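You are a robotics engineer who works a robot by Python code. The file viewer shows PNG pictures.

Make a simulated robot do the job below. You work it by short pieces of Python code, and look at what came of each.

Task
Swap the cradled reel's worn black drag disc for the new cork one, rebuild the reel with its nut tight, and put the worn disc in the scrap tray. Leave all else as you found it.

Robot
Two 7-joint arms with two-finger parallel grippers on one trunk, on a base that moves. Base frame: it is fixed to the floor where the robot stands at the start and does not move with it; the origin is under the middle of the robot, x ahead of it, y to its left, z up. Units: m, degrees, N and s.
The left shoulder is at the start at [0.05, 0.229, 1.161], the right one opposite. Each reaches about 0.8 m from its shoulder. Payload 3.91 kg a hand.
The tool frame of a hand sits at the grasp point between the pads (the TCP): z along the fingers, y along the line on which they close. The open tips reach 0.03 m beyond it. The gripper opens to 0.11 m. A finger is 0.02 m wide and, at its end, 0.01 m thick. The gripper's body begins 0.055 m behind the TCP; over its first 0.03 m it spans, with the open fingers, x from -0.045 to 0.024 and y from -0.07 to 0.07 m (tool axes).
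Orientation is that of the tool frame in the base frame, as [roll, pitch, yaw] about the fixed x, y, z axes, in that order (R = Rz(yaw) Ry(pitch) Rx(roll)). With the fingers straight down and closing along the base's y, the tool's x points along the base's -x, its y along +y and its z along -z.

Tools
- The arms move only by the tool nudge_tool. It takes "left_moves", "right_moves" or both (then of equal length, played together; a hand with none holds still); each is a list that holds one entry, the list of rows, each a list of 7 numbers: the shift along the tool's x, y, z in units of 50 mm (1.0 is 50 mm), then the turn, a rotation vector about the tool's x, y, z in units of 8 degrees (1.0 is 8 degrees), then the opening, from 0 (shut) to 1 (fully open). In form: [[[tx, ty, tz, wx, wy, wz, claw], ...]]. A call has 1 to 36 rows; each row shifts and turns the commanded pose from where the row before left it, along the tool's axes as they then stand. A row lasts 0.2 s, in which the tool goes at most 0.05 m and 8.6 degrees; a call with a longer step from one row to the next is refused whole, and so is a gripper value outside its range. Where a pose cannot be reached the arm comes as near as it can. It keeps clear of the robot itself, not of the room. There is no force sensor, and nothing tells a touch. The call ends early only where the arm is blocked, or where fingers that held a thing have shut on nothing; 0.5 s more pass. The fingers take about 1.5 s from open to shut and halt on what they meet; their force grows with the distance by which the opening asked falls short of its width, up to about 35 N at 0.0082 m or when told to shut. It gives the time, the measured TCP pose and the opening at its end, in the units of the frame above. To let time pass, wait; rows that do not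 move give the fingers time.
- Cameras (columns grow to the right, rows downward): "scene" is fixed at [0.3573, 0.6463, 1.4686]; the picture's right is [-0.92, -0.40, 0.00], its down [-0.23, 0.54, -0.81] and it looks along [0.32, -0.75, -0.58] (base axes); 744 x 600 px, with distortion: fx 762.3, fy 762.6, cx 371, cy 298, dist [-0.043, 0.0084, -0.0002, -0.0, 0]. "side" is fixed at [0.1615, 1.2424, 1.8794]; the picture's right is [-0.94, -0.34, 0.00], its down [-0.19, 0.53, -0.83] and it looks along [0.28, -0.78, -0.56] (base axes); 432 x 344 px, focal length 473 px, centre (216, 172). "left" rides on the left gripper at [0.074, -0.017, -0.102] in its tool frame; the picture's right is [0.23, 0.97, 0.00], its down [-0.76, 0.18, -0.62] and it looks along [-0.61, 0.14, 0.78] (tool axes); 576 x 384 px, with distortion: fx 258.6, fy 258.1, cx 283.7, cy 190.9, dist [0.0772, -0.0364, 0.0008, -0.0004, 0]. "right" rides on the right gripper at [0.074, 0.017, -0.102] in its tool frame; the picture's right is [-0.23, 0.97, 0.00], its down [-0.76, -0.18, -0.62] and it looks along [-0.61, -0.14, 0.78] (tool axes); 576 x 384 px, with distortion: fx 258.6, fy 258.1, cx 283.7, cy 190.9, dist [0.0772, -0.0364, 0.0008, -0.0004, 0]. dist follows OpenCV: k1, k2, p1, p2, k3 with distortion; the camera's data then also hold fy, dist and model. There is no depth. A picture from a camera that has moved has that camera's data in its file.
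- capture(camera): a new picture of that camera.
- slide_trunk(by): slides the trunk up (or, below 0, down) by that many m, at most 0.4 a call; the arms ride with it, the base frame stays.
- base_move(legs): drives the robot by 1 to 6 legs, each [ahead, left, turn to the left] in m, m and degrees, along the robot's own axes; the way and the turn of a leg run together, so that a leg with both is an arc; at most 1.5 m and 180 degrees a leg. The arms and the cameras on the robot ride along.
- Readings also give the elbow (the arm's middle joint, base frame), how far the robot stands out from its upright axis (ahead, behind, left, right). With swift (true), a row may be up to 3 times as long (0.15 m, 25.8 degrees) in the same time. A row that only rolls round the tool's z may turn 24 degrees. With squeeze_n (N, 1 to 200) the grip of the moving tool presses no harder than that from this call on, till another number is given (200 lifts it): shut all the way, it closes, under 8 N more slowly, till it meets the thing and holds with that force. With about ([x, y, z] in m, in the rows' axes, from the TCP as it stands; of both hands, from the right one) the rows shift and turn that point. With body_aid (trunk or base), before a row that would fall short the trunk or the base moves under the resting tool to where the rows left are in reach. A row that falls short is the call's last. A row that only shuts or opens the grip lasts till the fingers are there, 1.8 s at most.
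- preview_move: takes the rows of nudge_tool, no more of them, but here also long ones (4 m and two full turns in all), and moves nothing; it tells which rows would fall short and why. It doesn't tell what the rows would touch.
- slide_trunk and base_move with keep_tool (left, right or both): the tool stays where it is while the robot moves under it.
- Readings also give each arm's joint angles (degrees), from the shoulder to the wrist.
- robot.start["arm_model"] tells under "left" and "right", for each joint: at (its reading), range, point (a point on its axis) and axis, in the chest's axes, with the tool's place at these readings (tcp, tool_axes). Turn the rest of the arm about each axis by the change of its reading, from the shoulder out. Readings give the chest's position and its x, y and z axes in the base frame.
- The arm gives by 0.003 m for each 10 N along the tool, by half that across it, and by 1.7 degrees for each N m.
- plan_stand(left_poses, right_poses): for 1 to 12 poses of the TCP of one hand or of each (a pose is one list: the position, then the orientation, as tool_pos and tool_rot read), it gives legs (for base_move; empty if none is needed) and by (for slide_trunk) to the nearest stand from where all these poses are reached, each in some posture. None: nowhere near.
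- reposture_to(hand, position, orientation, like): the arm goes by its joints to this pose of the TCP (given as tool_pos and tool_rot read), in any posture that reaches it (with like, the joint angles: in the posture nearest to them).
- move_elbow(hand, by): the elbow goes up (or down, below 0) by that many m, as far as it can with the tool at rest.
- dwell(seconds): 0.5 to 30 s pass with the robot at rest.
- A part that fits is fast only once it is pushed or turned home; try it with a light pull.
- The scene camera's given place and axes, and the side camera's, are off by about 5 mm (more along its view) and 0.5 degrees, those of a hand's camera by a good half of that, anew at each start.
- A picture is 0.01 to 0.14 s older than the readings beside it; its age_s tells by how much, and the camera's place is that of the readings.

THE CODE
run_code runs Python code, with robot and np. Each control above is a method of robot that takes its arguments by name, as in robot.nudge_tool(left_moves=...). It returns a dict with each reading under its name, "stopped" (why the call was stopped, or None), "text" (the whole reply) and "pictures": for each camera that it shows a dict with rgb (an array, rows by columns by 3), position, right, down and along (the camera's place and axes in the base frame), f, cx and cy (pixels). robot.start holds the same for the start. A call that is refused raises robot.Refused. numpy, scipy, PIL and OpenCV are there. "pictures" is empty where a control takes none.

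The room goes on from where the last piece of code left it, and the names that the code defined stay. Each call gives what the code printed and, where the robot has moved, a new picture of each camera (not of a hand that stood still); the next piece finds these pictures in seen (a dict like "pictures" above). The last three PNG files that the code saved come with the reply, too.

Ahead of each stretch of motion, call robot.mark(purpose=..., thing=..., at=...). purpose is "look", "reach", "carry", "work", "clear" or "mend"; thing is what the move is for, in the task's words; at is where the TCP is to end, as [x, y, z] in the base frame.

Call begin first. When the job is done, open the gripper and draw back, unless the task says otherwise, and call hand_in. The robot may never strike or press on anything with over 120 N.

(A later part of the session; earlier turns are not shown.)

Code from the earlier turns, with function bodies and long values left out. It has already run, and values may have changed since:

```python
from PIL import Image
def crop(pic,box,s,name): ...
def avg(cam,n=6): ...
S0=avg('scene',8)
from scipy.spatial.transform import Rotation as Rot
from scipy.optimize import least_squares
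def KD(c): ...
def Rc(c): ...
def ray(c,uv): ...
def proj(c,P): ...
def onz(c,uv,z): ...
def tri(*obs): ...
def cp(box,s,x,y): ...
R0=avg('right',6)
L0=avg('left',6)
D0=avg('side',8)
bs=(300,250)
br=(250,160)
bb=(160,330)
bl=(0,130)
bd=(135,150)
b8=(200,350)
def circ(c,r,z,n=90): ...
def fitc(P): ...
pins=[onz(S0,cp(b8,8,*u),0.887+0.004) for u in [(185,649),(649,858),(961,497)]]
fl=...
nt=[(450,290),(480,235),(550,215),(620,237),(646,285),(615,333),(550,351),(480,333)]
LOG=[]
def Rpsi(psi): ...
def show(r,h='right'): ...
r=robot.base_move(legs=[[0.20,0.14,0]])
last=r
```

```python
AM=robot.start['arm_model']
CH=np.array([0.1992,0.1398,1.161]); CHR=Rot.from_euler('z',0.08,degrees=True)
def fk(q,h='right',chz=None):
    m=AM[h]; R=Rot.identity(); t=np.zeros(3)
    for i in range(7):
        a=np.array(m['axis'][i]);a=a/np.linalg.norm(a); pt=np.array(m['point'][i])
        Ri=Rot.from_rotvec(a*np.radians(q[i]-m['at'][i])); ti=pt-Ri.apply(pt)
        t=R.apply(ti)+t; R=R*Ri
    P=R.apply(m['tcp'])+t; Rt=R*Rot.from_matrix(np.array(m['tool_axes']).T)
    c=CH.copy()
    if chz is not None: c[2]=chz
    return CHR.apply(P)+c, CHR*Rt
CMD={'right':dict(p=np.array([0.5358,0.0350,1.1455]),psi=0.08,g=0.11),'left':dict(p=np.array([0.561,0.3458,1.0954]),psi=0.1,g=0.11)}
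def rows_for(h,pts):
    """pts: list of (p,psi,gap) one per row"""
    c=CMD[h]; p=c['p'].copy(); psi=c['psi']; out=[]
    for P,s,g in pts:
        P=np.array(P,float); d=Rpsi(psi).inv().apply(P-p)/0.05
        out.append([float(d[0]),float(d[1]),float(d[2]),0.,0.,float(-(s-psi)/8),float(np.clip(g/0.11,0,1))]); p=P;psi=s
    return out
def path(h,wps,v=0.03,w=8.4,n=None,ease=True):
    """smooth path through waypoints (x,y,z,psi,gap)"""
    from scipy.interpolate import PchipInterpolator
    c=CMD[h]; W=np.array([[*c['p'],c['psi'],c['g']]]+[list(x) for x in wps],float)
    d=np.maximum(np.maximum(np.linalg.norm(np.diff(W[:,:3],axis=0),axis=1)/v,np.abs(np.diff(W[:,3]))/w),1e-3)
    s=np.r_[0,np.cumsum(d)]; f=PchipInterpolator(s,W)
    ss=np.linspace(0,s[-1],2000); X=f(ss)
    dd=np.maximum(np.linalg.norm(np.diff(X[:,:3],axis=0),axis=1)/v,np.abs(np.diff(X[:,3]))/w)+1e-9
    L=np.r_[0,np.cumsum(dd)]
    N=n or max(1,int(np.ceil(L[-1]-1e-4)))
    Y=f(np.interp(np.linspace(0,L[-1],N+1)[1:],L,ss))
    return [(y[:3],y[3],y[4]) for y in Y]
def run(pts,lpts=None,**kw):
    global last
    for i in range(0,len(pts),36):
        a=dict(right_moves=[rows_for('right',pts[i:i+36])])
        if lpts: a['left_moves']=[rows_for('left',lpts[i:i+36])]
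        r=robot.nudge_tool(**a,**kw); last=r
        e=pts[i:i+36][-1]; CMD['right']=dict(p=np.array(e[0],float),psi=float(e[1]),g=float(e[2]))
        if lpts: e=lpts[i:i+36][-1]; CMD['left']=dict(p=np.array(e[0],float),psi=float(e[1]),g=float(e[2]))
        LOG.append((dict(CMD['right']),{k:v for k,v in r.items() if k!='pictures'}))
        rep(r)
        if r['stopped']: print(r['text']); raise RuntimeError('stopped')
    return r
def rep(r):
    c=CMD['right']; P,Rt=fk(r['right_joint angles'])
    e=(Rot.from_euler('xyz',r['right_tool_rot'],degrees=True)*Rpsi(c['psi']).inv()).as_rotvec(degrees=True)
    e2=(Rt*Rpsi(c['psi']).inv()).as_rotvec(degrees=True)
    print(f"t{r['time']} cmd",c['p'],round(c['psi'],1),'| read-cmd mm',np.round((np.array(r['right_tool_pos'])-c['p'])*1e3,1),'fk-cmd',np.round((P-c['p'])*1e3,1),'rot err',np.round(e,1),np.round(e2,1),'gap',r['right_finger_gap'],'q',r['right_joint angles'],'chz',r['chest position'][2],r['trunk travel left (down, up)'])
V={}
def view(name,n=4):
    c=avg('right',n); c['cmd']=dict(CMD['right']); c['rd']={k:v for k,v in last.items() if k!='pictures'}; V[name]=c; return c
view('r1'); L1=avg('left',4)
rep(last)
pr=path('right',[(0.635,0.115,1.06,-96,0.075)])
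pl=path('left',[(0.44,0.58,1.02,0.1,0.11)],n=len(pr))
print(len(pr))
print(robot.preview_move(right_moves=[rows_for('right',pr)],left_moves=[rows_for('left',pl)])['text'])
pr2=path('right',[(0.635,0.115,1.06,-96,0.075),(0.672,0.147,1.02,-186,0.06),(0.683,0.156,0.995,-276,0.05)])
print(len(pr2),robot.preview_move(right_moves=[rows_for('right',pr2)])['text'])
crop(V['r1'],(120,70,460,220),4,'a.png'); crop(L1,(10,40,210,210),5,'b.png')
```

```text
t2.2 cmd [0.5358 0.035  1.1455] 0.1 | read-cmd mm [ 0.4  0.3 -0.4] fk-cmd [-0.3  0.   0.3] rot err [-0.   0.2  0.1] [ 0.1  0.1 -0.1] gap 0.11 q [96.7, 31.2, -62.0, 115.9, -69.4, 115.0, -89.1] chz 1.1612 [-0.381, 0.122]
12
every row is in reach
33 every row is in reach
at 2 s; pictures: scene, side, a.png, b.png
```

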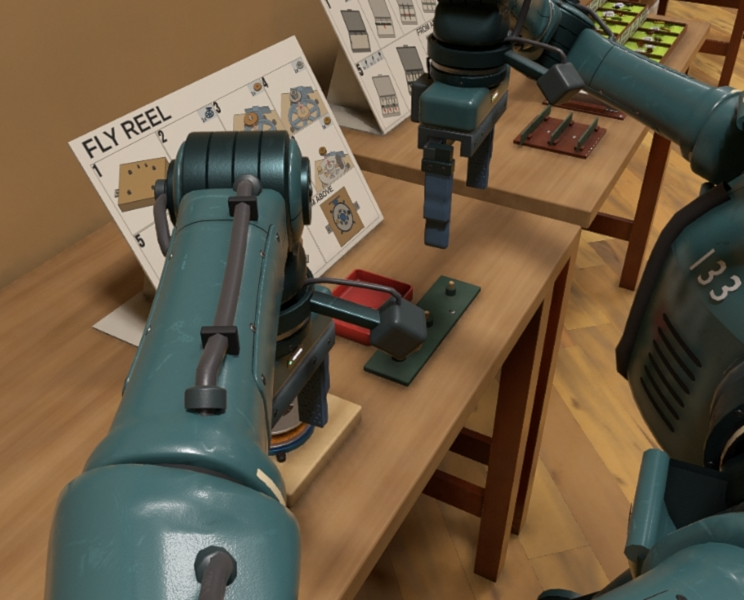

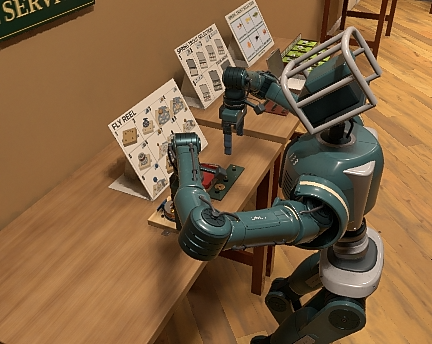

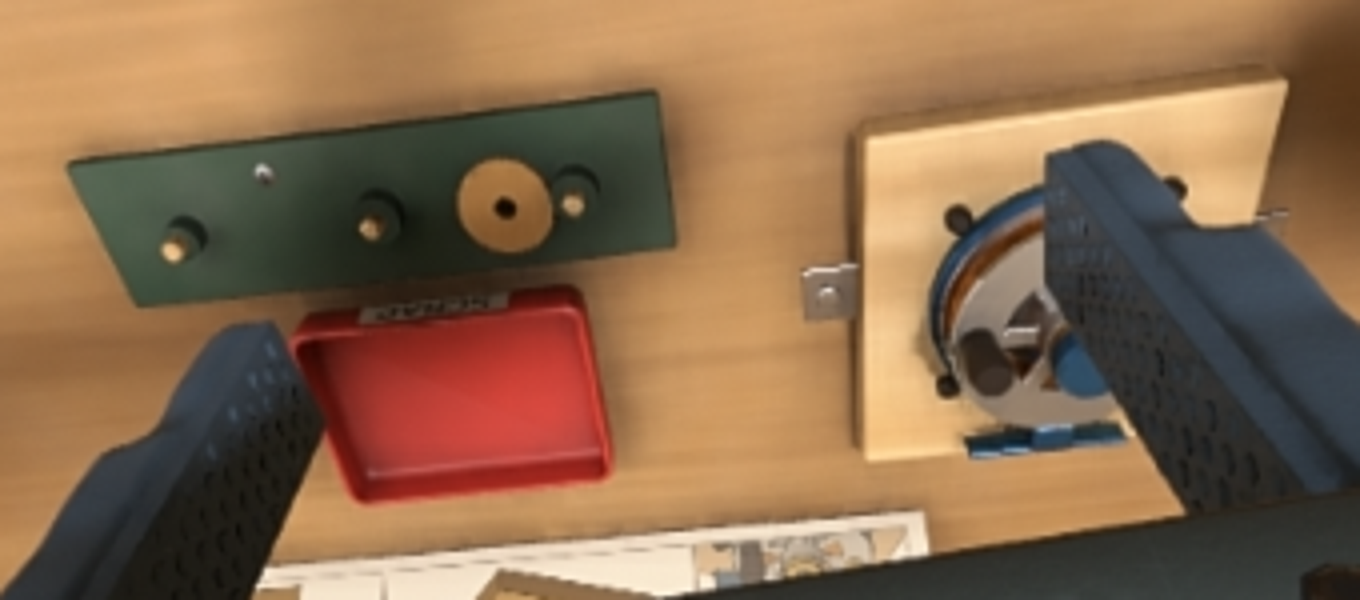

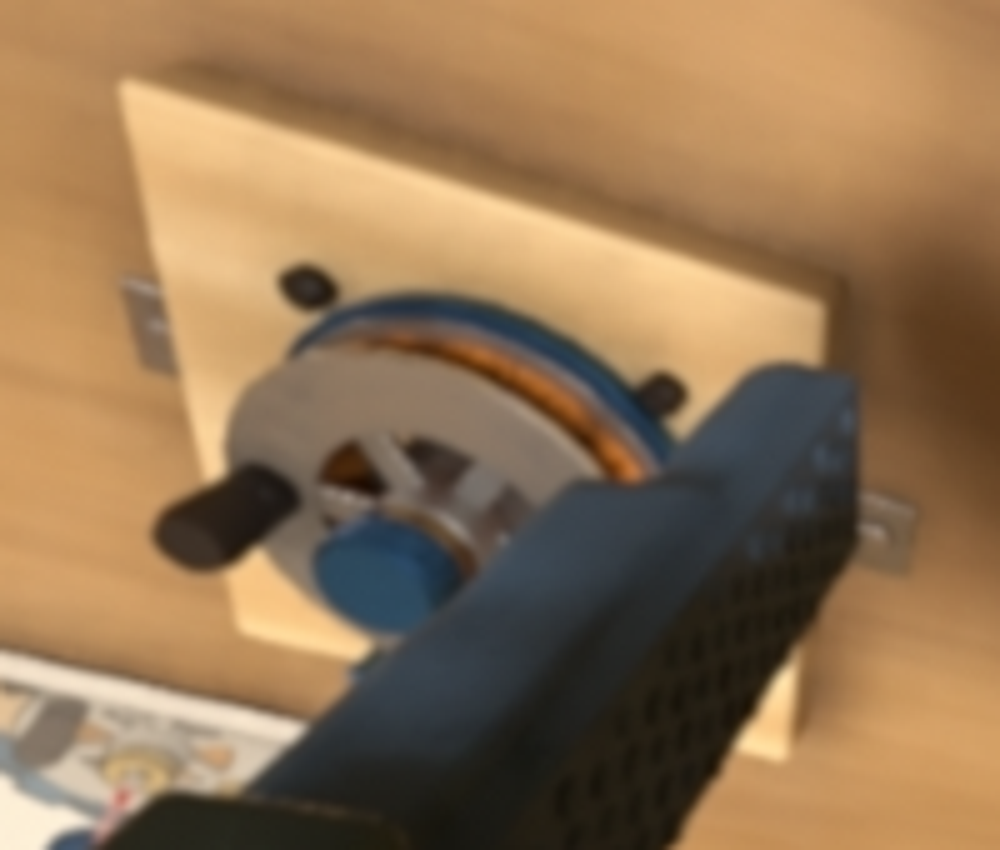

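```python
robot.mark(purpose='reach',thing="reel's nut",at=[0.683,0.156,0.995])
pr=path('right',[(0.635,0.115,1.05,-96,0.075)])
pl=path('left',[(0.44,0.58,1.02,0.1,0.11)],n=len(pr))
run(pr,pl); view('a1')
run(path('right',[(0.670,0.145,1.012,-186,0.06)])); view('a2')
run(path('right',[(0.683,0.156,0.995,-276,0.05)])); view('a3')
for n,k in zip('abc',['a1','a2','a3']): crop(V[k],(0,0,576,260),2.5,n+'.png')
```

```text
t5.0 cmd [0.635 0.115 1.05 ] -96.0 | read-cmd mm [-0.4  0.3  0.1] fk-cmd [-0.5  0.2 -0.5] rot err [ 0.   0.1 -0.2] [-0.1  0.2 -0.1] gap 0.0751 q [102.8, 18.9, -91.6, 94.5, -77.6, 91.7, -8.2] chz 1.1617 [-0.381, 0.122]
t7.5 cmd [0.67  0.145 1.012] -186.0 | read-cmd mm [-1.7 -0.3 -0.4] fk-cmd [-0.6  0.2 -1.4] rot err [ 0.3  0.5 -0.4] [ 0.2  0.5 -0.4] gap 0.061 q [101.6, 11.4, -98.4, 82.9, -77.4, 85.5, 76.6] chz 1.1616 [-0.381, 0.122]
t10.3 cmd [0.683 0.156 0.995] -276.0 | read-cmd mm [-0.3 -0.2  0. ] fk-cmd [-0.2 -0.1  1.3] rot err [ 0.2  0.2 -0.2] [ 0.3  0.2 -0.1] gap 0.0489 q [105.2, 7.4, -106.8, 78.2, -71.6, 79.0, 163.0] chz 1.1599 [-0.381, 0.122]
at 10 s; pictures: scene, right, left, side, a.png, b.png, c.png
```

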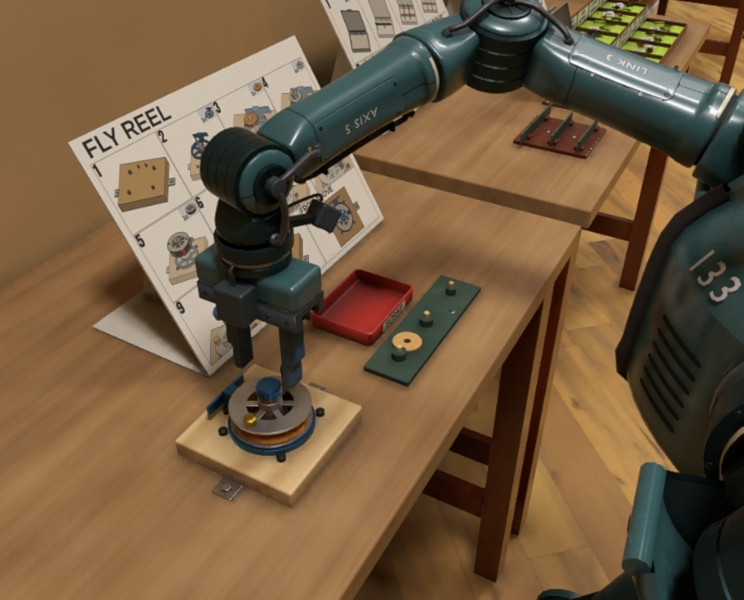

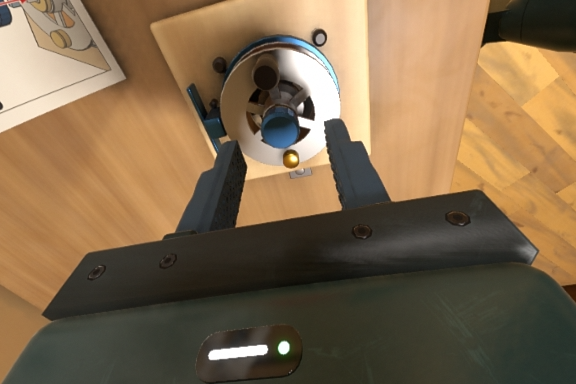

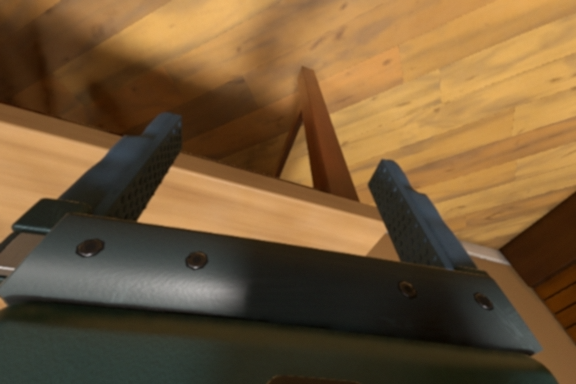

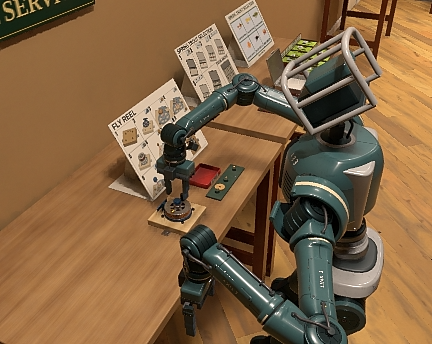

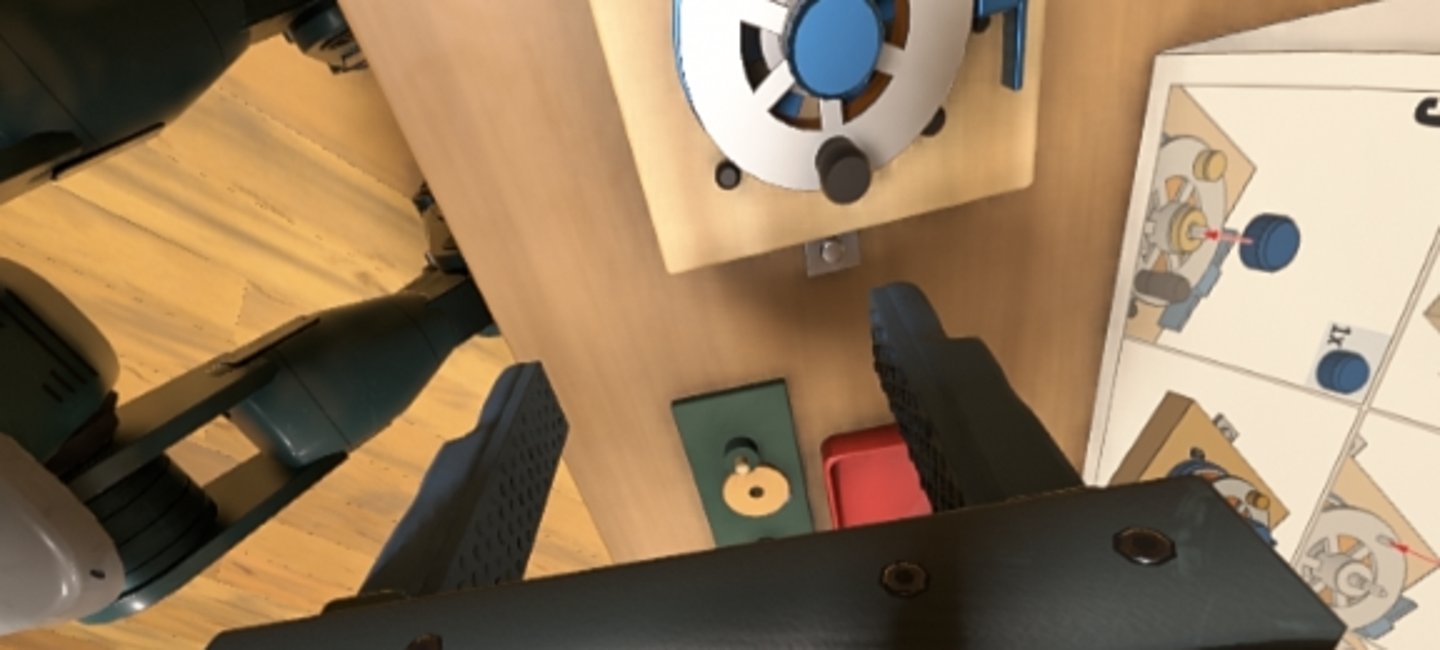

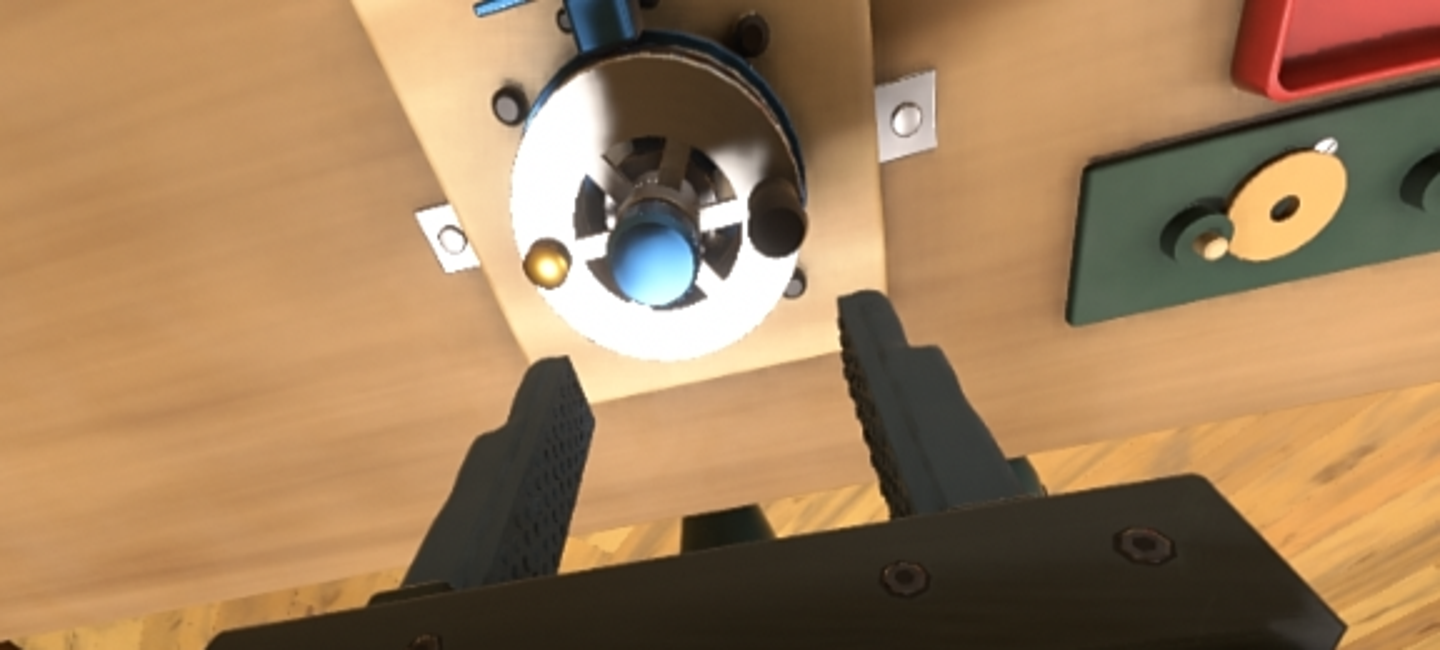

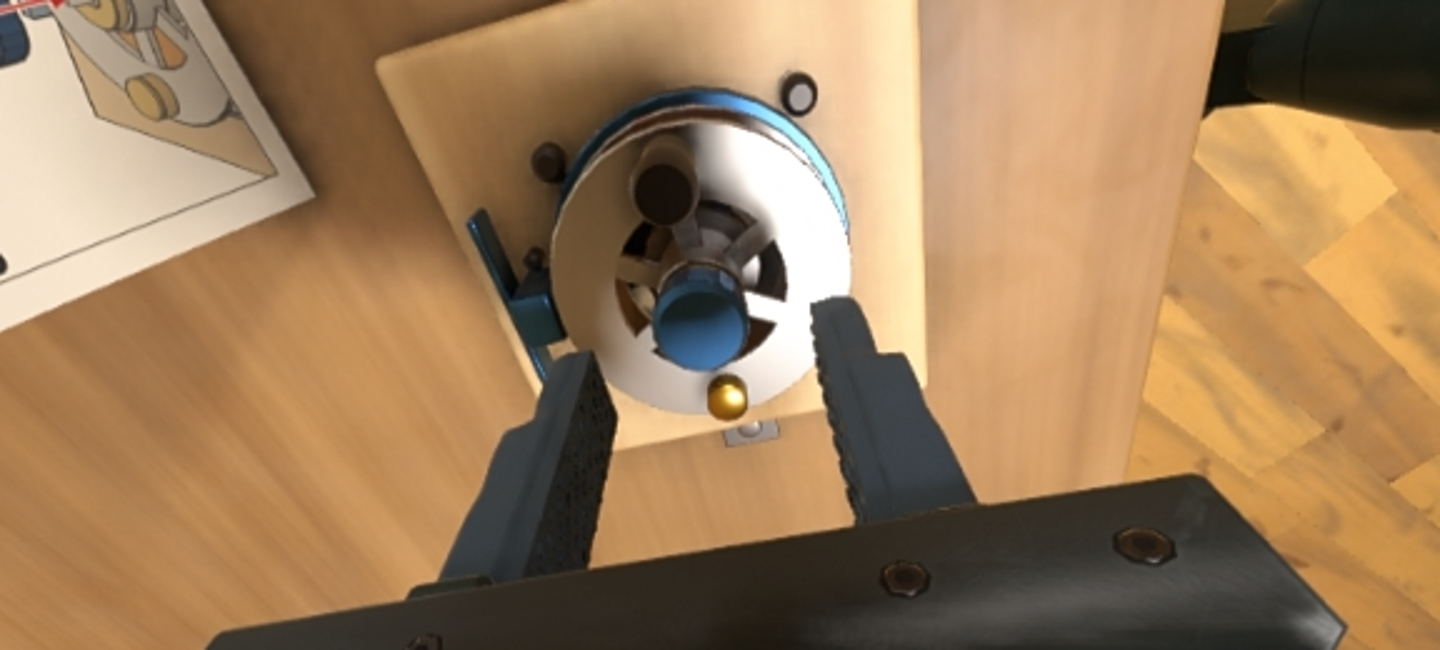

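```python
R0['rd']={k:v for k,v in robot.start.items() if k not in('pictures','arm_model')}; R0['cmd']=dict(p=np.array([0.3364,-0.1054,1.1455]),psi=0,g=.11); V['r0']=R0
for k,c in V.items():
    rd=c['rd']; Rt=Rot.from_euler('xyz',rd['right_tool_rot'],degrees=True)
    print(k,Rt.inv().apply(c['position']-rd['right_tool_pos']),(Rt.inv()*Rot.from_matrix(Rc(c).T)).as_rotvec(degrees=True), '| vs cmd',Rpsi(c['cmd']['psi']).inv().apply(c['position']-c['cmd']['p']),(Rpsi(c['cmd']['psi']).inv()*Rot.from_matrix(Rc(c).T)).as_rotvec(degrees=True))
    print('   ',rd['chest position'],rd['chest axes'],rd['robot x, y, heading'])
print([robot.capture(camera='right')['pictures']['right']['position'] for i in range(3)], last['pictures'].keys())
crop(V['a3'],(140,0,390,200),5,'a.png');crop(V['a2'],(140,0,390,200),5,'b.png');crop(V['a2'],(416,0,576,140),7,'c.png')
```

```text
r1 [ 0.0738  0.0168 -0.1028] [-27.5201 -34.651   98.8925] | vs cmd [ 0.0731  0.0169 -0.1027] [-27.3697 -34.4682  98.8081]
    [0.1983, 0.1391, 1.1612] [[1.0, 0.0017, -0.0004], [-0.0017, 1.0, -0.0003], [0.0004, 0.0003, 1.0]] [0.1986, 0.1369, 0.0]
a1 [ 0.0735  0.0189 -0.1016] [-27.372  -34.516   98.8329] | vs cmd [ 0.0737  0.0189 -0.1017] [-27.2557 -34.6658  98.985 ]
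    [0.1983, 0.1391, 1.1617] [[1.0, 0.0016, 0.0], [-0.0016, 1.0, 0.0001], [0.0, -0.0001, 1.0]] [0.199, 0.1371, 0.0]
a2 [ 0.0755  0.0172 -0.1022] [-27.4537 -34.3831  98.7602] | vs cmd [ 0.0747  0.0186 -0.1011] [-27.6637 -35.0426  98.99  ]
    [0.1983, 0.1392, 1.1616] [[1.0, 0.0016, -0.0001], [-0.0016, 1.0, 0.0], [0.0001, 0.0, 1.0]] [0.199, 0.1371, 0.0]
a3 [ 0.0737  0.0165 -0.1029] [-27.5353 -34.5022  98.7139] | vs cmd [ 0.0742  0.0166 -0.1027] [-27.8084 -34.5451  98.948 ]
    [0.1988, 0.1399, 1.1599] [[1.0, 0.0016, 0.0], [-0.0016, 1.0, 0.0001], [0.0, -0.0001, 1.0]] [0.199, 0.1371, 0.0]
r0 [ 0.0733  0.0171 -0.1026] [-27.3495 -34.5541  98.7121] | vs cmd [ 0.0729  0.0171 -0.1025] [-27.3084 -34.432   98.859 ]
    [-0.0005, 0.0005, 1.161] [[1.0, 0.0, 0.0], [0.0, 1.0, 0.0], [0.0, 0.0, 1.0]] [-0.0014, -0.0005, -0.1]
[array([0.6587, 0.0839, 1.0977]), array([0.6587, 0.0839, 1.0977]), array([0.6587, 0.0839, 1.0977])] dict_keys([])
at 10 s; pictures: a.png, b.png, c.png
```

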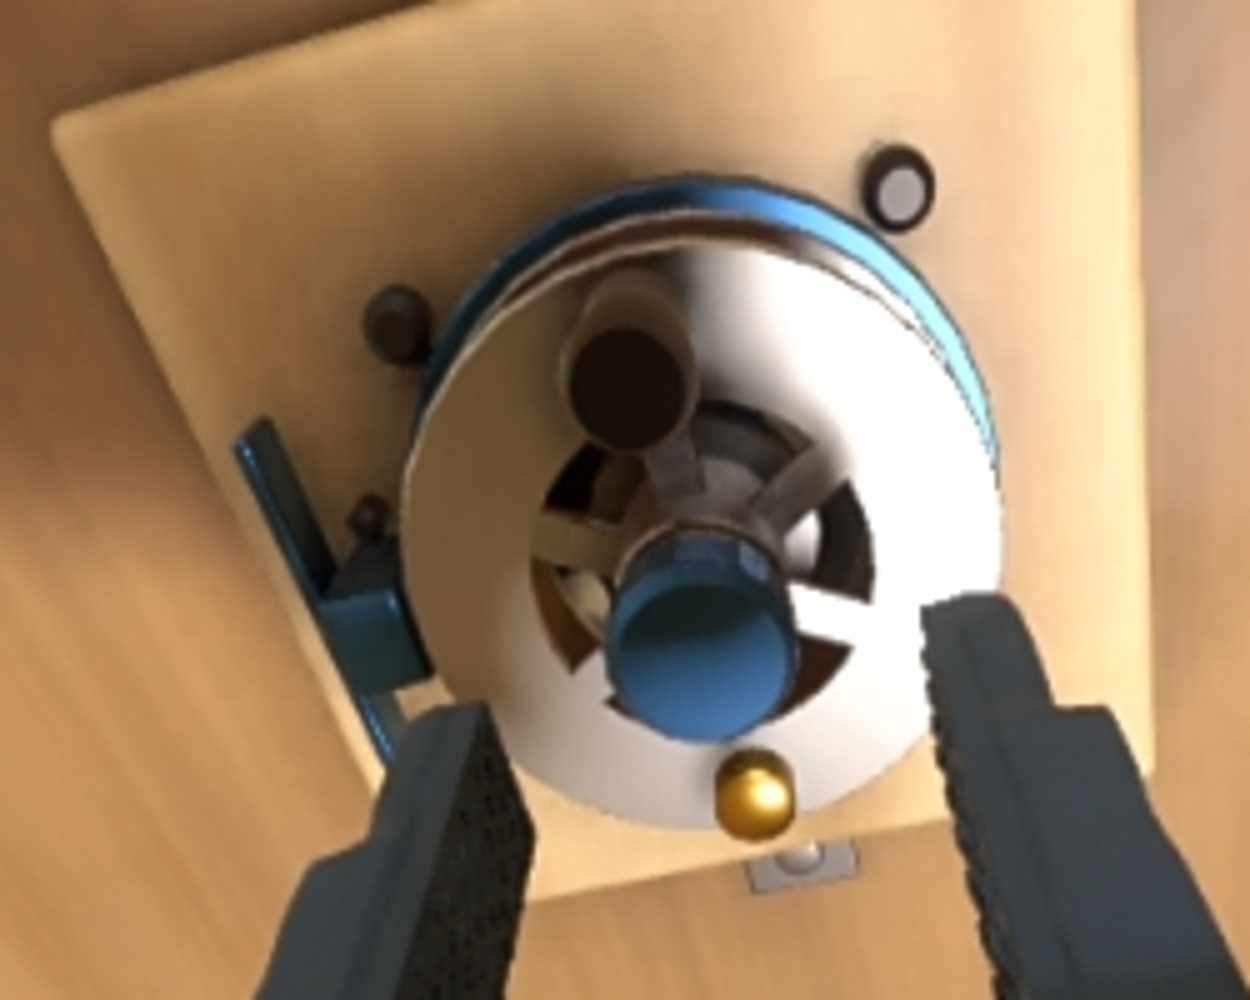

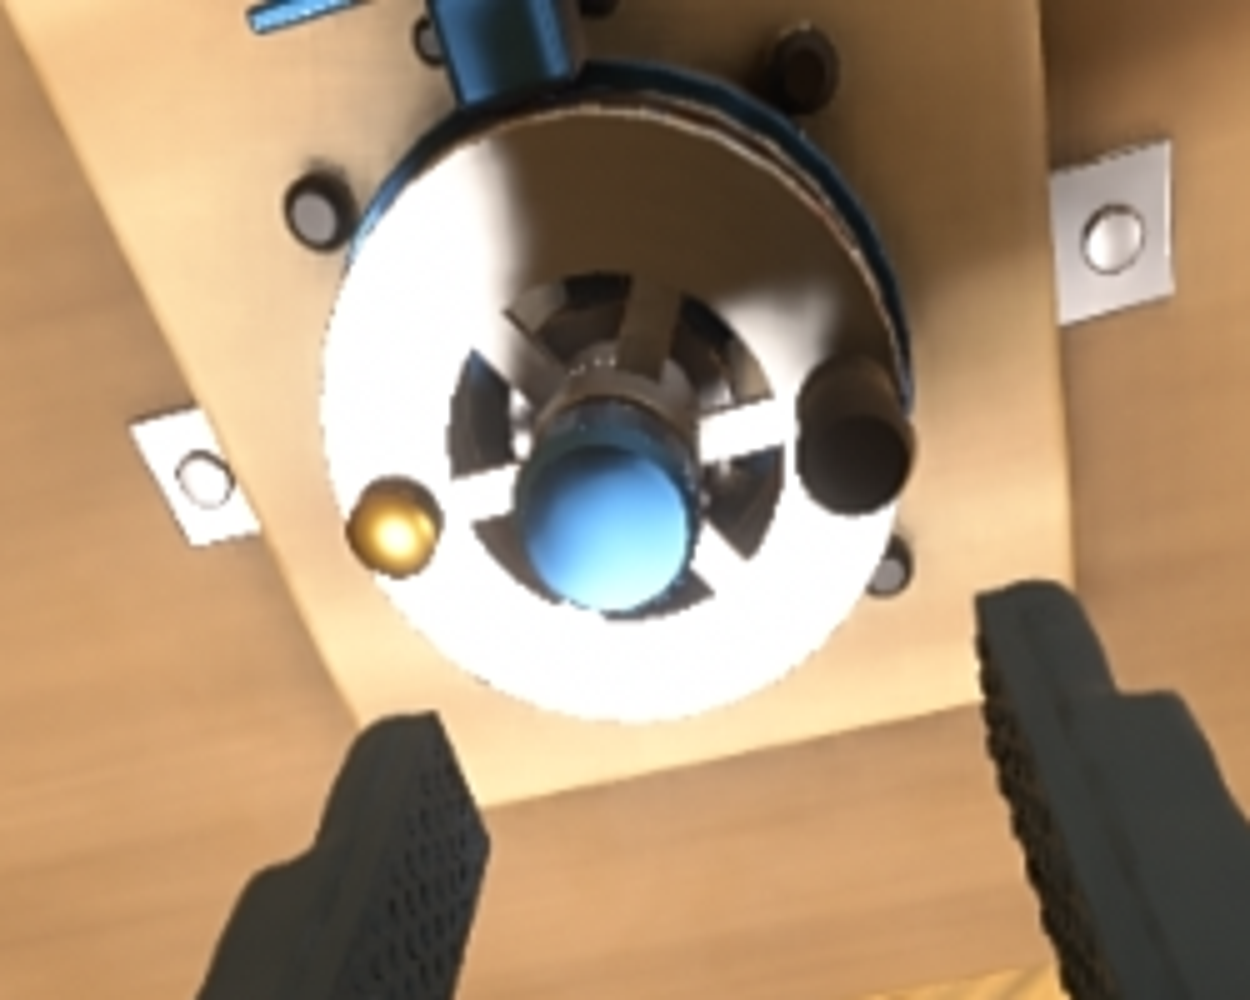

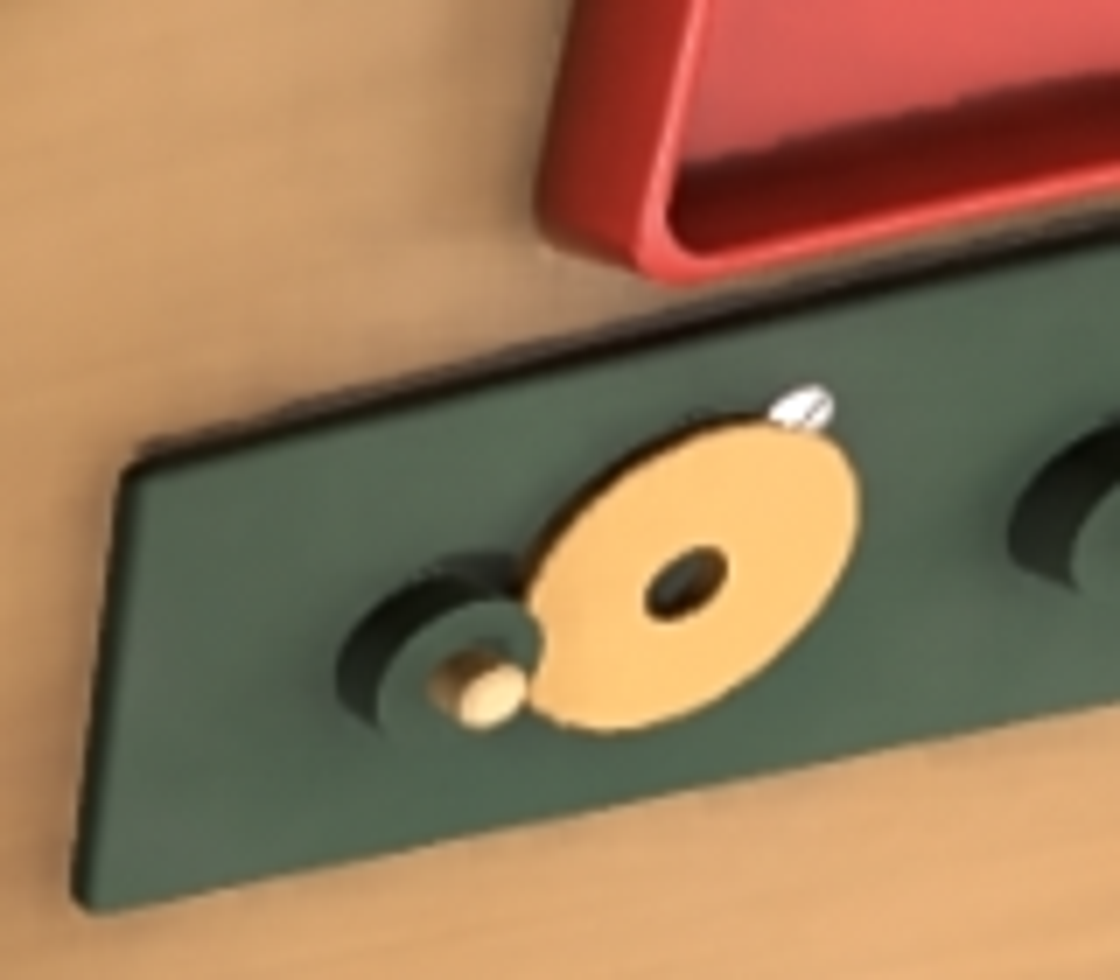

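```python
crop(V['a1'],(240,0,490,225),5,'a.png');crop(V['r1'],(130,80,300,200),7,'b.png');crop(V['r1'],(310,75,450,200),8,'c.png')
```

```text
at 10 s; pictures: a.png, b.png, c.png
```

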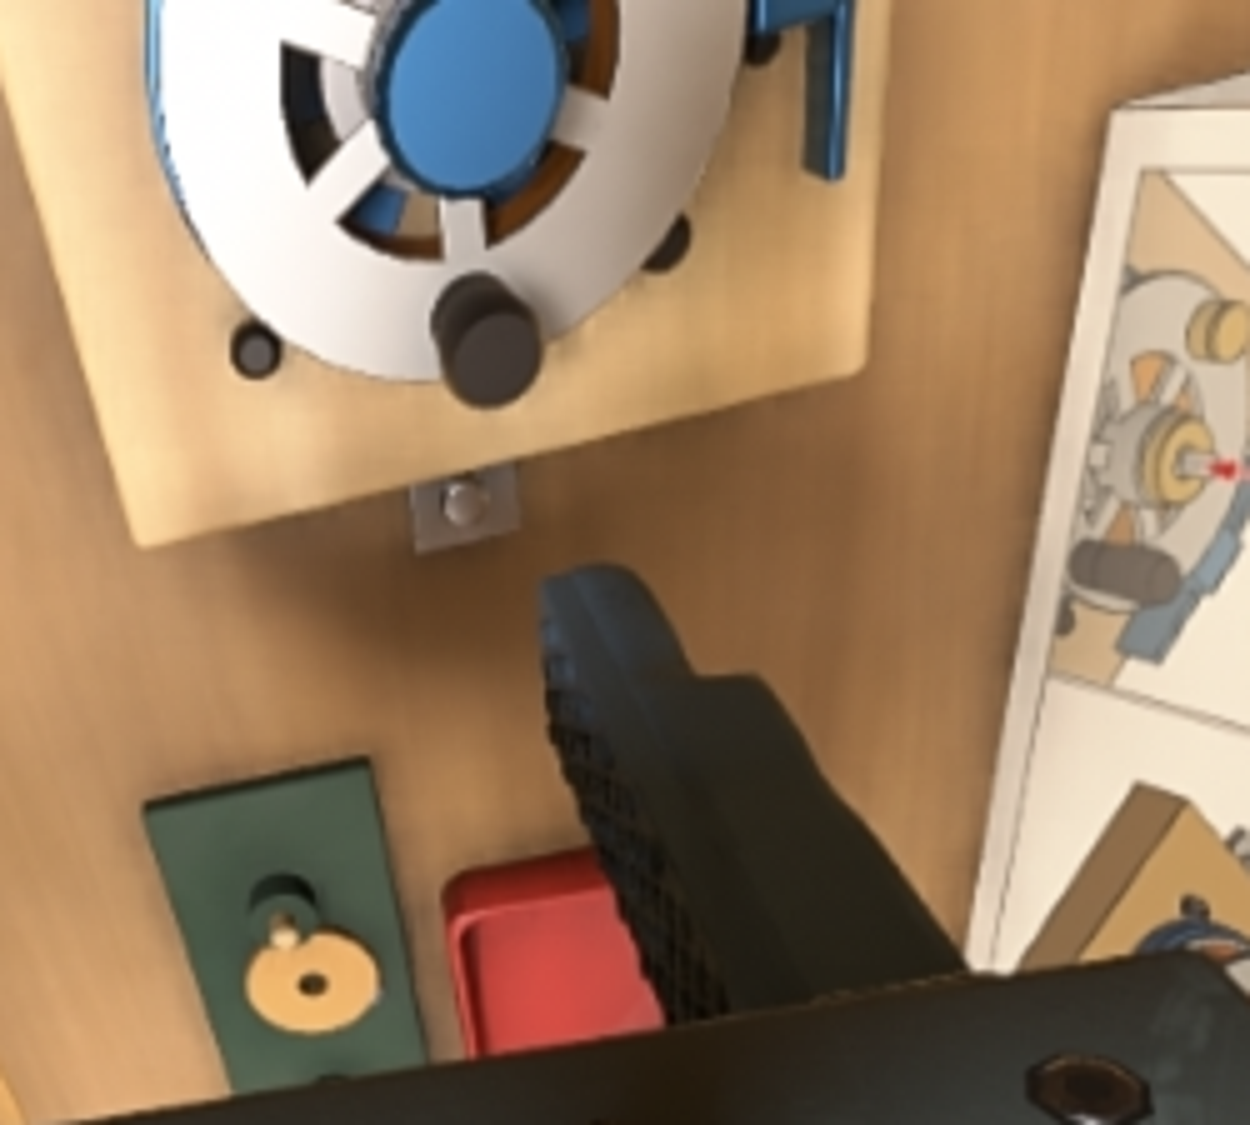

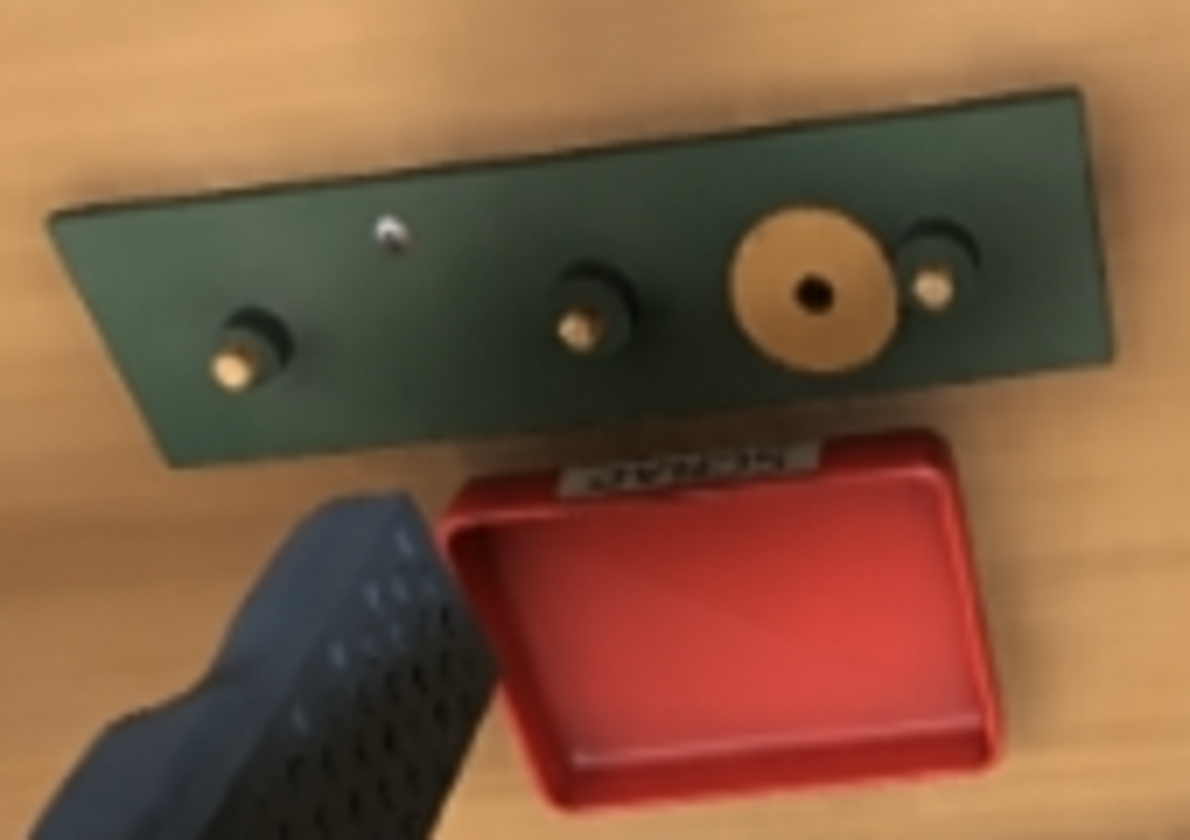

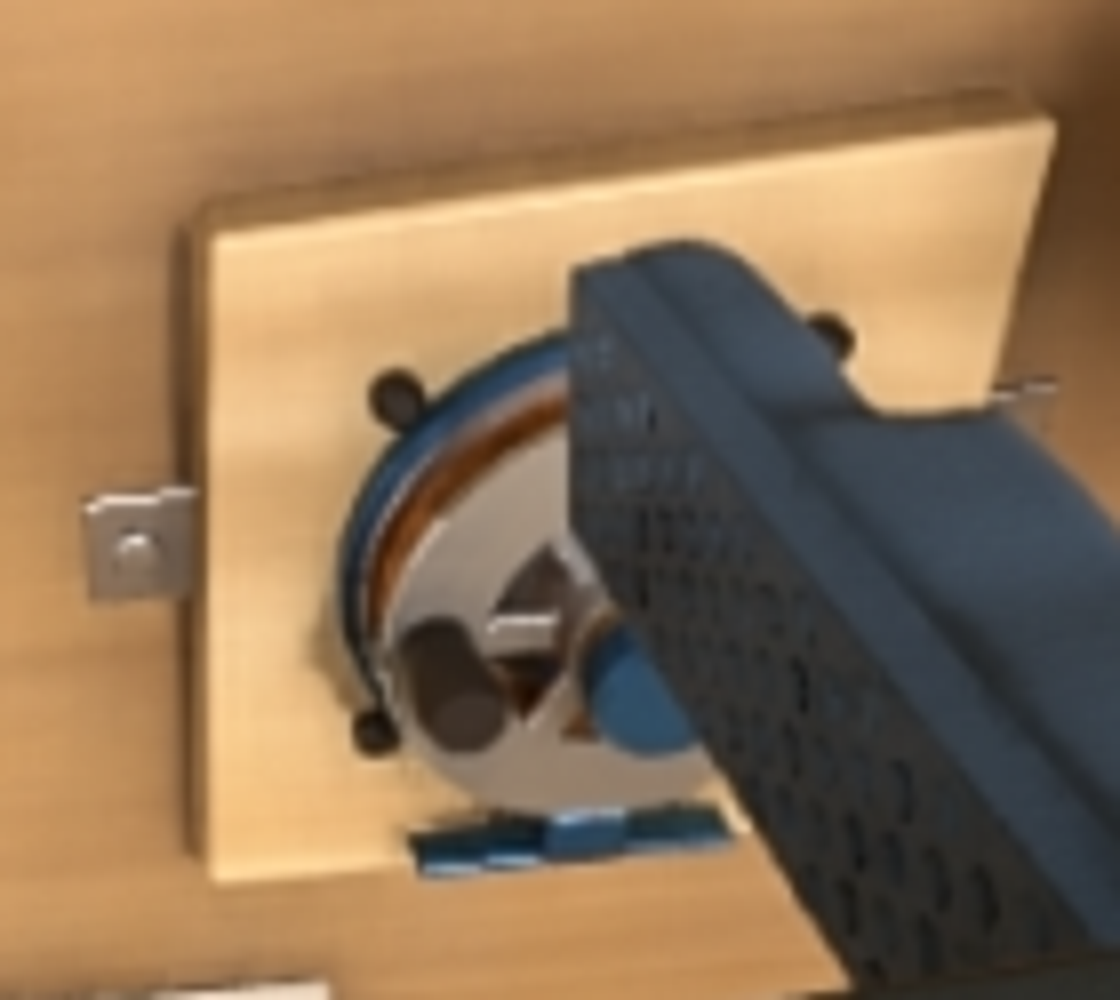

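```python
OBS=[]
def add(v,box,s,**k):
    for n,u in k.items(): OBS.append((v,n,cp(box,s,*u)))
add('a1',(240,0),5,cFR=(140,550),cBR=(864,373),boltR=(463,503),pinFR=(258,353),handle=(492,358),nut=(470,86),sFL=(143,808),sBL=(372,765),pegA=(285,935),cork=(313,984),tRf=(416,553),tRb=(522,529),Fpn=(541,579))
add('a2',(140,0),5,pinBL=(314,219),pinBR=(805,79),pinFR=(886,574),boltR=(1116,241),boltL=(203,482),tRb=(1171,141),tRf=(1172,294),tLb=(131,424),tLf=(194,547),nut=(606,532),handle=(853,465),Fpn=(976,594),Fmn=(437,711),Fmf=(489,845))
add('a2',(416,0),7,sBL=(124,472),sFL=(85,915),pegA=(491,697),cork=(686,584))
add('a3',(140,0),5,cBR=(48,120),pinFR=(901,196),pinBR=(391,331),handle=(626,391),nut=(703,665),tLb=(753,894),tLf=(859,876),boltL=(799,855),Fpn=(921,607),Fmn=(487,701),Fmf=(535,835))
add('r1',(130,80),7,sFR=(48,221),sFL=(1082,96),sBL=(1113,361),sBR=(170,468),screw=(393,235),pegC=(232,372),pegB=(577,333),pegA=(933,290),cork=(815,293),Fmn=(407,492),Fmf=(500,675))
add('r1',(310,75),8,cFR=(212,237),cFL=(1056,119),cBR=(212,884),boltR=(134,553),tRf=(84,500),tRb=(91,603),pinFR=(398,405),handle=(470,719),nut=(655,703),Fpn=(571,269),Fpf=(569,525))
add('r0',(250,160),7,pegC=(248,368),pegB=(526,342),pegA=(816,314),cork=(702,304),sFR=(110,252),sFL=(942,170),sBR=(143,407),screw=(375,265))
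add('S',(355,265),8,pegC=(771,141),pegB=(574,381),pegA=(354,651),cork=(418,606),sFR=(1008,180),sBR=(692,80),sBL=(68,820),sFL=(425,950),screw=(778,373))
add('S',(200,350),8,nut=(548,280),handle=(699,118),cBR=(437,112))
add('S',(160,330),5,cFR=(1008,383),cFL=(655,828),boltL=(332,786))
HE0=(np.array([0.0739,0.0172,-0.1023]),Rot.from_rotvec([-27.446,-34.521,98.782],degrees=True))
def toolpose(c):
    rd=c['rd']; R1=Rot.from_euler('xyz',rd['right_tool_rot'],degrees=True); R2=Rot.from_matrix(Rc(c).T)*HE0[1].inv()
    P3,R3=fk(rd['right_joint angles'],chz=rd['chest position'][2])
    Rm=Rot.concatenate([R1,R2,R3]).mean()
    P2=c['position']-Rm.apply(HE0[0])
    if rd['time']<1: return 0.6*np.array(rd['right_tool_pos'])+0.4*P2,Rm
    return 0.45*np.array(rd['right_tool_pos'])+0.25*P2+0.3*P3,Rm
def mkcam(c,P,R):
    M=R.as_matrix(); d=dict(c); d.update(position=P,right=M[:,0],down=M[:,1],along=M[:,2]); return d
def BA(verbose=True):
    global HE,SC,PT,CAM,TP,FT
    vs=sorted({o[0] for o in OBS if o[0]!='S'}); ns=sorted({o[1] for o in OBS if o[1][0]!='F'})
    ns=[n for n in ns if sum(o[1]==n for o in OBS)>1]
    T0={v:toolpose(V[v]) for v in vs}
    X0=np.array([tri(*[((S0 if o[0]=='S' else V[o[0]]),o[2]) for o in OBS if o[1]==n])[0] for n in ns])
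    def un(x):
        he=(HE0[0]+x[:3]*1e-3,HE0[1]*Rot.from_rotvec(x[3:6],degrees=True))
        cams={'S':mkcam(S0,S0['position']+x[6:9]*1e-3,Rot.from_matrix(Rc(S0).T)*Rot.from_rotvec(x[9:12],degrees=True))}; tp={}
        for i,v in enumerate(vs):
            d=x[15+6*i:21+6*i]; P=T0[v][0]+d[:3]*1e-3; R=Rot.from_rotvec(d[3:],degrees=True)*T0[v][1]; tp[v]=(P,R)
            cams[v]=mkcam(V[v],P+R.apply(he[0]),R*he[1])
        X=X0+x[15+6*len(vs):].reshape(-1,3)*1e-3
        return he,cams,tp,dict(zip(ns,X))
    use=[o for o in OBS if o[1][0]=='F' or o[1] in ns]
    def res(x,raw=False):
        he,cams,tp,X=un(x); r=np.zeros((len(use),2))
        for v in cams:
            idx=[i for i,o in enumerate(use) if o[0]==v]; Ps=[]
            for i in idx:
                n=use[i][1]
                if n[0]=='F':
                    g=V[v]['rd']['right_finger_gap']/2+x[14]*1e-3; a=0.009+x[12]*1e-3
                    Ps.append(tp[v][0]+tp[v][1].apply([a if n[2]=='n' else -a,g if n[1]=='p' else -g,0.03+x[13]*1e-3]))
                else: Ps.append(X[n])
            r[idx]=proj(cams[v],Ps)-np.array([use[i][2] for i in idx])
        if raw: return r
        w=np.array([0.7 if o[1][0] in 'cFs' and o[1] not in('cork','screw') else 0.3 for o in use])
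        pr=[x[:3]/3,x[3:6]/0.3,x[6:9]/6,x[9:12]/0.5,x[12:15]/[1.5,1.0,0.5]]+[x[15+6*i:21+6*i]/([.4,.4,.4,.07,.07,.07]) for i in range(len(vs))]
        return np.concatenate([(r/w[:,None]).ravel()]+pr)
    s=least_squares(res,np.zeros(15+6*len(vs)+3*len(ns)),loss='soft_l1',f_scale=2.0,diff_step=None)
    HE,CAM,TP,PT=un(s.x); SC=CAM['S']; FT=s.x[12:15]
    sd=np.sqrt(np.diag(np.linalg.inv(s.jac.T@s.jac)))
    if verbose:
        print('cost',s.cost,'he',s.x[:6],sd[:6],'\nscene',s.x[6:12],'finger',FT,sd[12:15])
        for i,v in enumerate(vs): print(v,np.round(s.x[15+6*i:21+6*i],2),'pose-cmd',np.round((TP[v][0]-V[v]['cmd']['p'])*1e3,2))
        for i,n in enumerate(ns): print(n,PT[n],np.round(sd[15+6*len(vs)+3*i:][:3],2))
        for o,r in zip(use,res(s.x,True)):
            if np.abs(r).max()>0.7: print('  big',o[0],o[1],np.round(r,1))
BA()
```

```text
cost 46.77032324785395 he [-0.7467  0.6924 -4.0742 -0.2434 -0.0749 -0.2695] [0.4504 0.2967 1.1396 0.1052 0.0876 0.093 ] 
scene [ 4.3619 -7.7632 -0.9126 -0.17   -0.0981 -0.088 ] finger [0.6573 0.3476 1.0128] [0.1505 0.9839 0.2206]
a1 [-0.   -0.34  0.1  -0.01  0.01  0.  ] pose-cmd [-0.02 -0.22  0.06]
a2 [ 0.45  0.03 -0.15  0.02 -0.03 -0.04] pose-cmd [-0.5  -0.2  -0.71]
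a3 [-0.31  0.01 -0.27  0.   -0.01  0.03] pose-cmd [-0.42 -0.11 -0.06]
r0 [ 0.12  0.14  0.14  0.02 -0.04  0.02] pose-cmd [ 0.54  0.17 -0.03]
r1 [-0.24  0.16  0.18  0.    0.02  0.01] pose-cmd [-0.01  0.24  0.2 ]
boltL [0.6922 0.2373 0.8748] [0.44 0.59 1.44]
boltR [0.6761 0.0737 0.8746] [0.33 0.37 1.54]
cBR [0.751  0.0792 0.8906] [0.77 0.55 1.83]
cFL [0.622  0.2313 0.8897] [0.75 0.73 1.76]
cFR [0.6093 0.0932 0.89  ] [0.58 0.7  1.71]
cork [ 0.6082 -0.0395  0.8828] [0.43 0.51 1.37]
handle [0.6812 0.122  0.9466] [0.29 0.27 1.21]
nut [0.6842 0.1558 0.9467] [0.31 0.32 1.21]
pegA [ 0.608  -0.0125  0.8945] [0.41 0.45 1.34]
pegB [ 0.6012 -0.0878  0.8943] [0.64 0.66 1.47]
pegC [ 0.5939 -0.162   0.8947] [0.8  0.81 1.56]
pinBR [0.7169 0.1153 0.8999] [0.38 0.35 1.52]
pinFR [0.6446 0.1228 0.8982] [0.3  0.27 1.41]
sBL [0.6409 0.0193 0.8752] [0.52 0.72 1.65]
sBR [ 0.6194 -0.199   0.8767] [1.3  1.64 2.26]
sFL [0.5822 0.0247 0.8758] [0.56 0.57 1.54]
sFR [ 0.5613 -0.1926  0.8761] [1.15 1.53 2.17]
screw [ 0.5787 -0.1233  0.8783] [0.72 0.73 1.53]
tLb [0.7048 0.244  0.8741] [0.48 0.96 1.92]
tLf [0.6819 0.247  0.8737] [0.47 1.01 1.96]
tRb [0.6868 0.0635 0.8735] [0.34 0.41 1.57]
tRf [0.664  0.0653 0.8715] [0.34 0.38 1.54]
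  big a1 sBL [-0.3 -1. ]
  big a2 sBL [1.1 0.2]
  big r1 nut [ 2.3 -0.6]
at 10 s; pictures: none, as the robot has not moved
```

```python
OBS[:]=[o for o in OBS if not(o[0]=='r1' and o[1]=='nut')]
BA(False); print(PT['nut'],PT['handle'])
from PIL import ImageDraw
def overlay(c,box,s,curves,name,img=None,gain=1):
    a=(c['rgb'] if img is None else img)
    if gain!=1: a=(255*(a/255.)**(1/gain)).astype(np.uint8)
    im=Image.fromarray(a).crop(box); im=im.resize((int(im.width*s),int(im.height*s)),Image.BICUBIC); d=ImageDraw.Draw(im)
    cols=['red','lime','yellow','cyan','magenta','white','orange']
    for i,cv in enumerate(curves):
        u=(proj(c,cv)-box[:2]+.5)*s-.5
        for x,y in u: d.ellipse([x-1,y-1,x+1,y+1],fill=cols[i%7])
    im.save(name)
AX=PT['nut'][:2].copy()
def zon(c,uv,xy,r=0):
    # height where the pixel ray meets the near side of the cylinder of radius r about xy
    o,d=ray(c,uv); a=d[:2]@d[:2]; b=(o[:2]-xy)@d[:2]; cc=(o[:2]-xy)@(o[:2]-xy)-r*r
    t=(-b-np.sqrt(max(b*b-a*cc,0)))/a; return o+t*d
# window corners of the flange
for n,ob in dict(w1=[('a1',(240,0),(442,259)),('a2',(140,0),(785,443))],w2=[('a1',(240,0),(487,248)),('a2',(140,0),(775,396))],w3=[('a1',(240,0),(335,223)),('a2',(140,0),(751,562)),('a3',(140,0),(812,441))],w4=[('a1',(240,0),(305,186)),('a2',(140,0),(714,596)),('a3',(140,0),(848,479))],w5=[('a1',(240,0),(281,40)),('a3',(140,0),(873,604))]).items():
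    P,e=tri(*[(CAM[v],cp(b,5,*u)) for v,b,u in ob]); print(n,P,np.linalg.norm(P[:2]-AX),e)
cs=[circ(AX,0.0113,0.9467),circ(AX,0.0128,0.945),circ(AX,0.0128,0.936),circ(AX,0.012,0.931),circ(AX,0.043,0.922,200),circ(PT['handle'],0.008,0.9445)]
overlay(SC,(235,355,305,425),16,cs,'a.png'); overlay(CAM['a3'],(220,50,340,170),9,cs,'b.png')
crop(S0,(235,355,305,425),16,'c.png')
```

```text
[0.6842 0.156  0.9465] [0.6812 0.122  0.9464]
w1 [0.6785 0.1313 0.9197] 0.02532330520505922 [array([-0.,  0.]), array([-0., -0.])]
w2 [0.6855 0.1307 0.9208] 0.02535803029603333 [array([-0.,  0.]), array([-0., -0.])]
w3 [0.6637 0.1419 0.921 ] 0.024859790057232364 [array([0.2, 0.2]), array([-0.4,  0. ]), array([ 0.2, -0.3])]
w4 [0.6606 0.1486 0.9214] 0.024770138726757797 [array([ 0. , -0.1]), array([ 0.3, -0.2]), array([0.2, 0.3])]
w5 [0.6622 0.167  0.921 ] 0.02458627266136197 [array([-0.3,  0.1]), array([-0.3,  0.1])]
at 10 s; pictures: a.png, b.png, c.png
```

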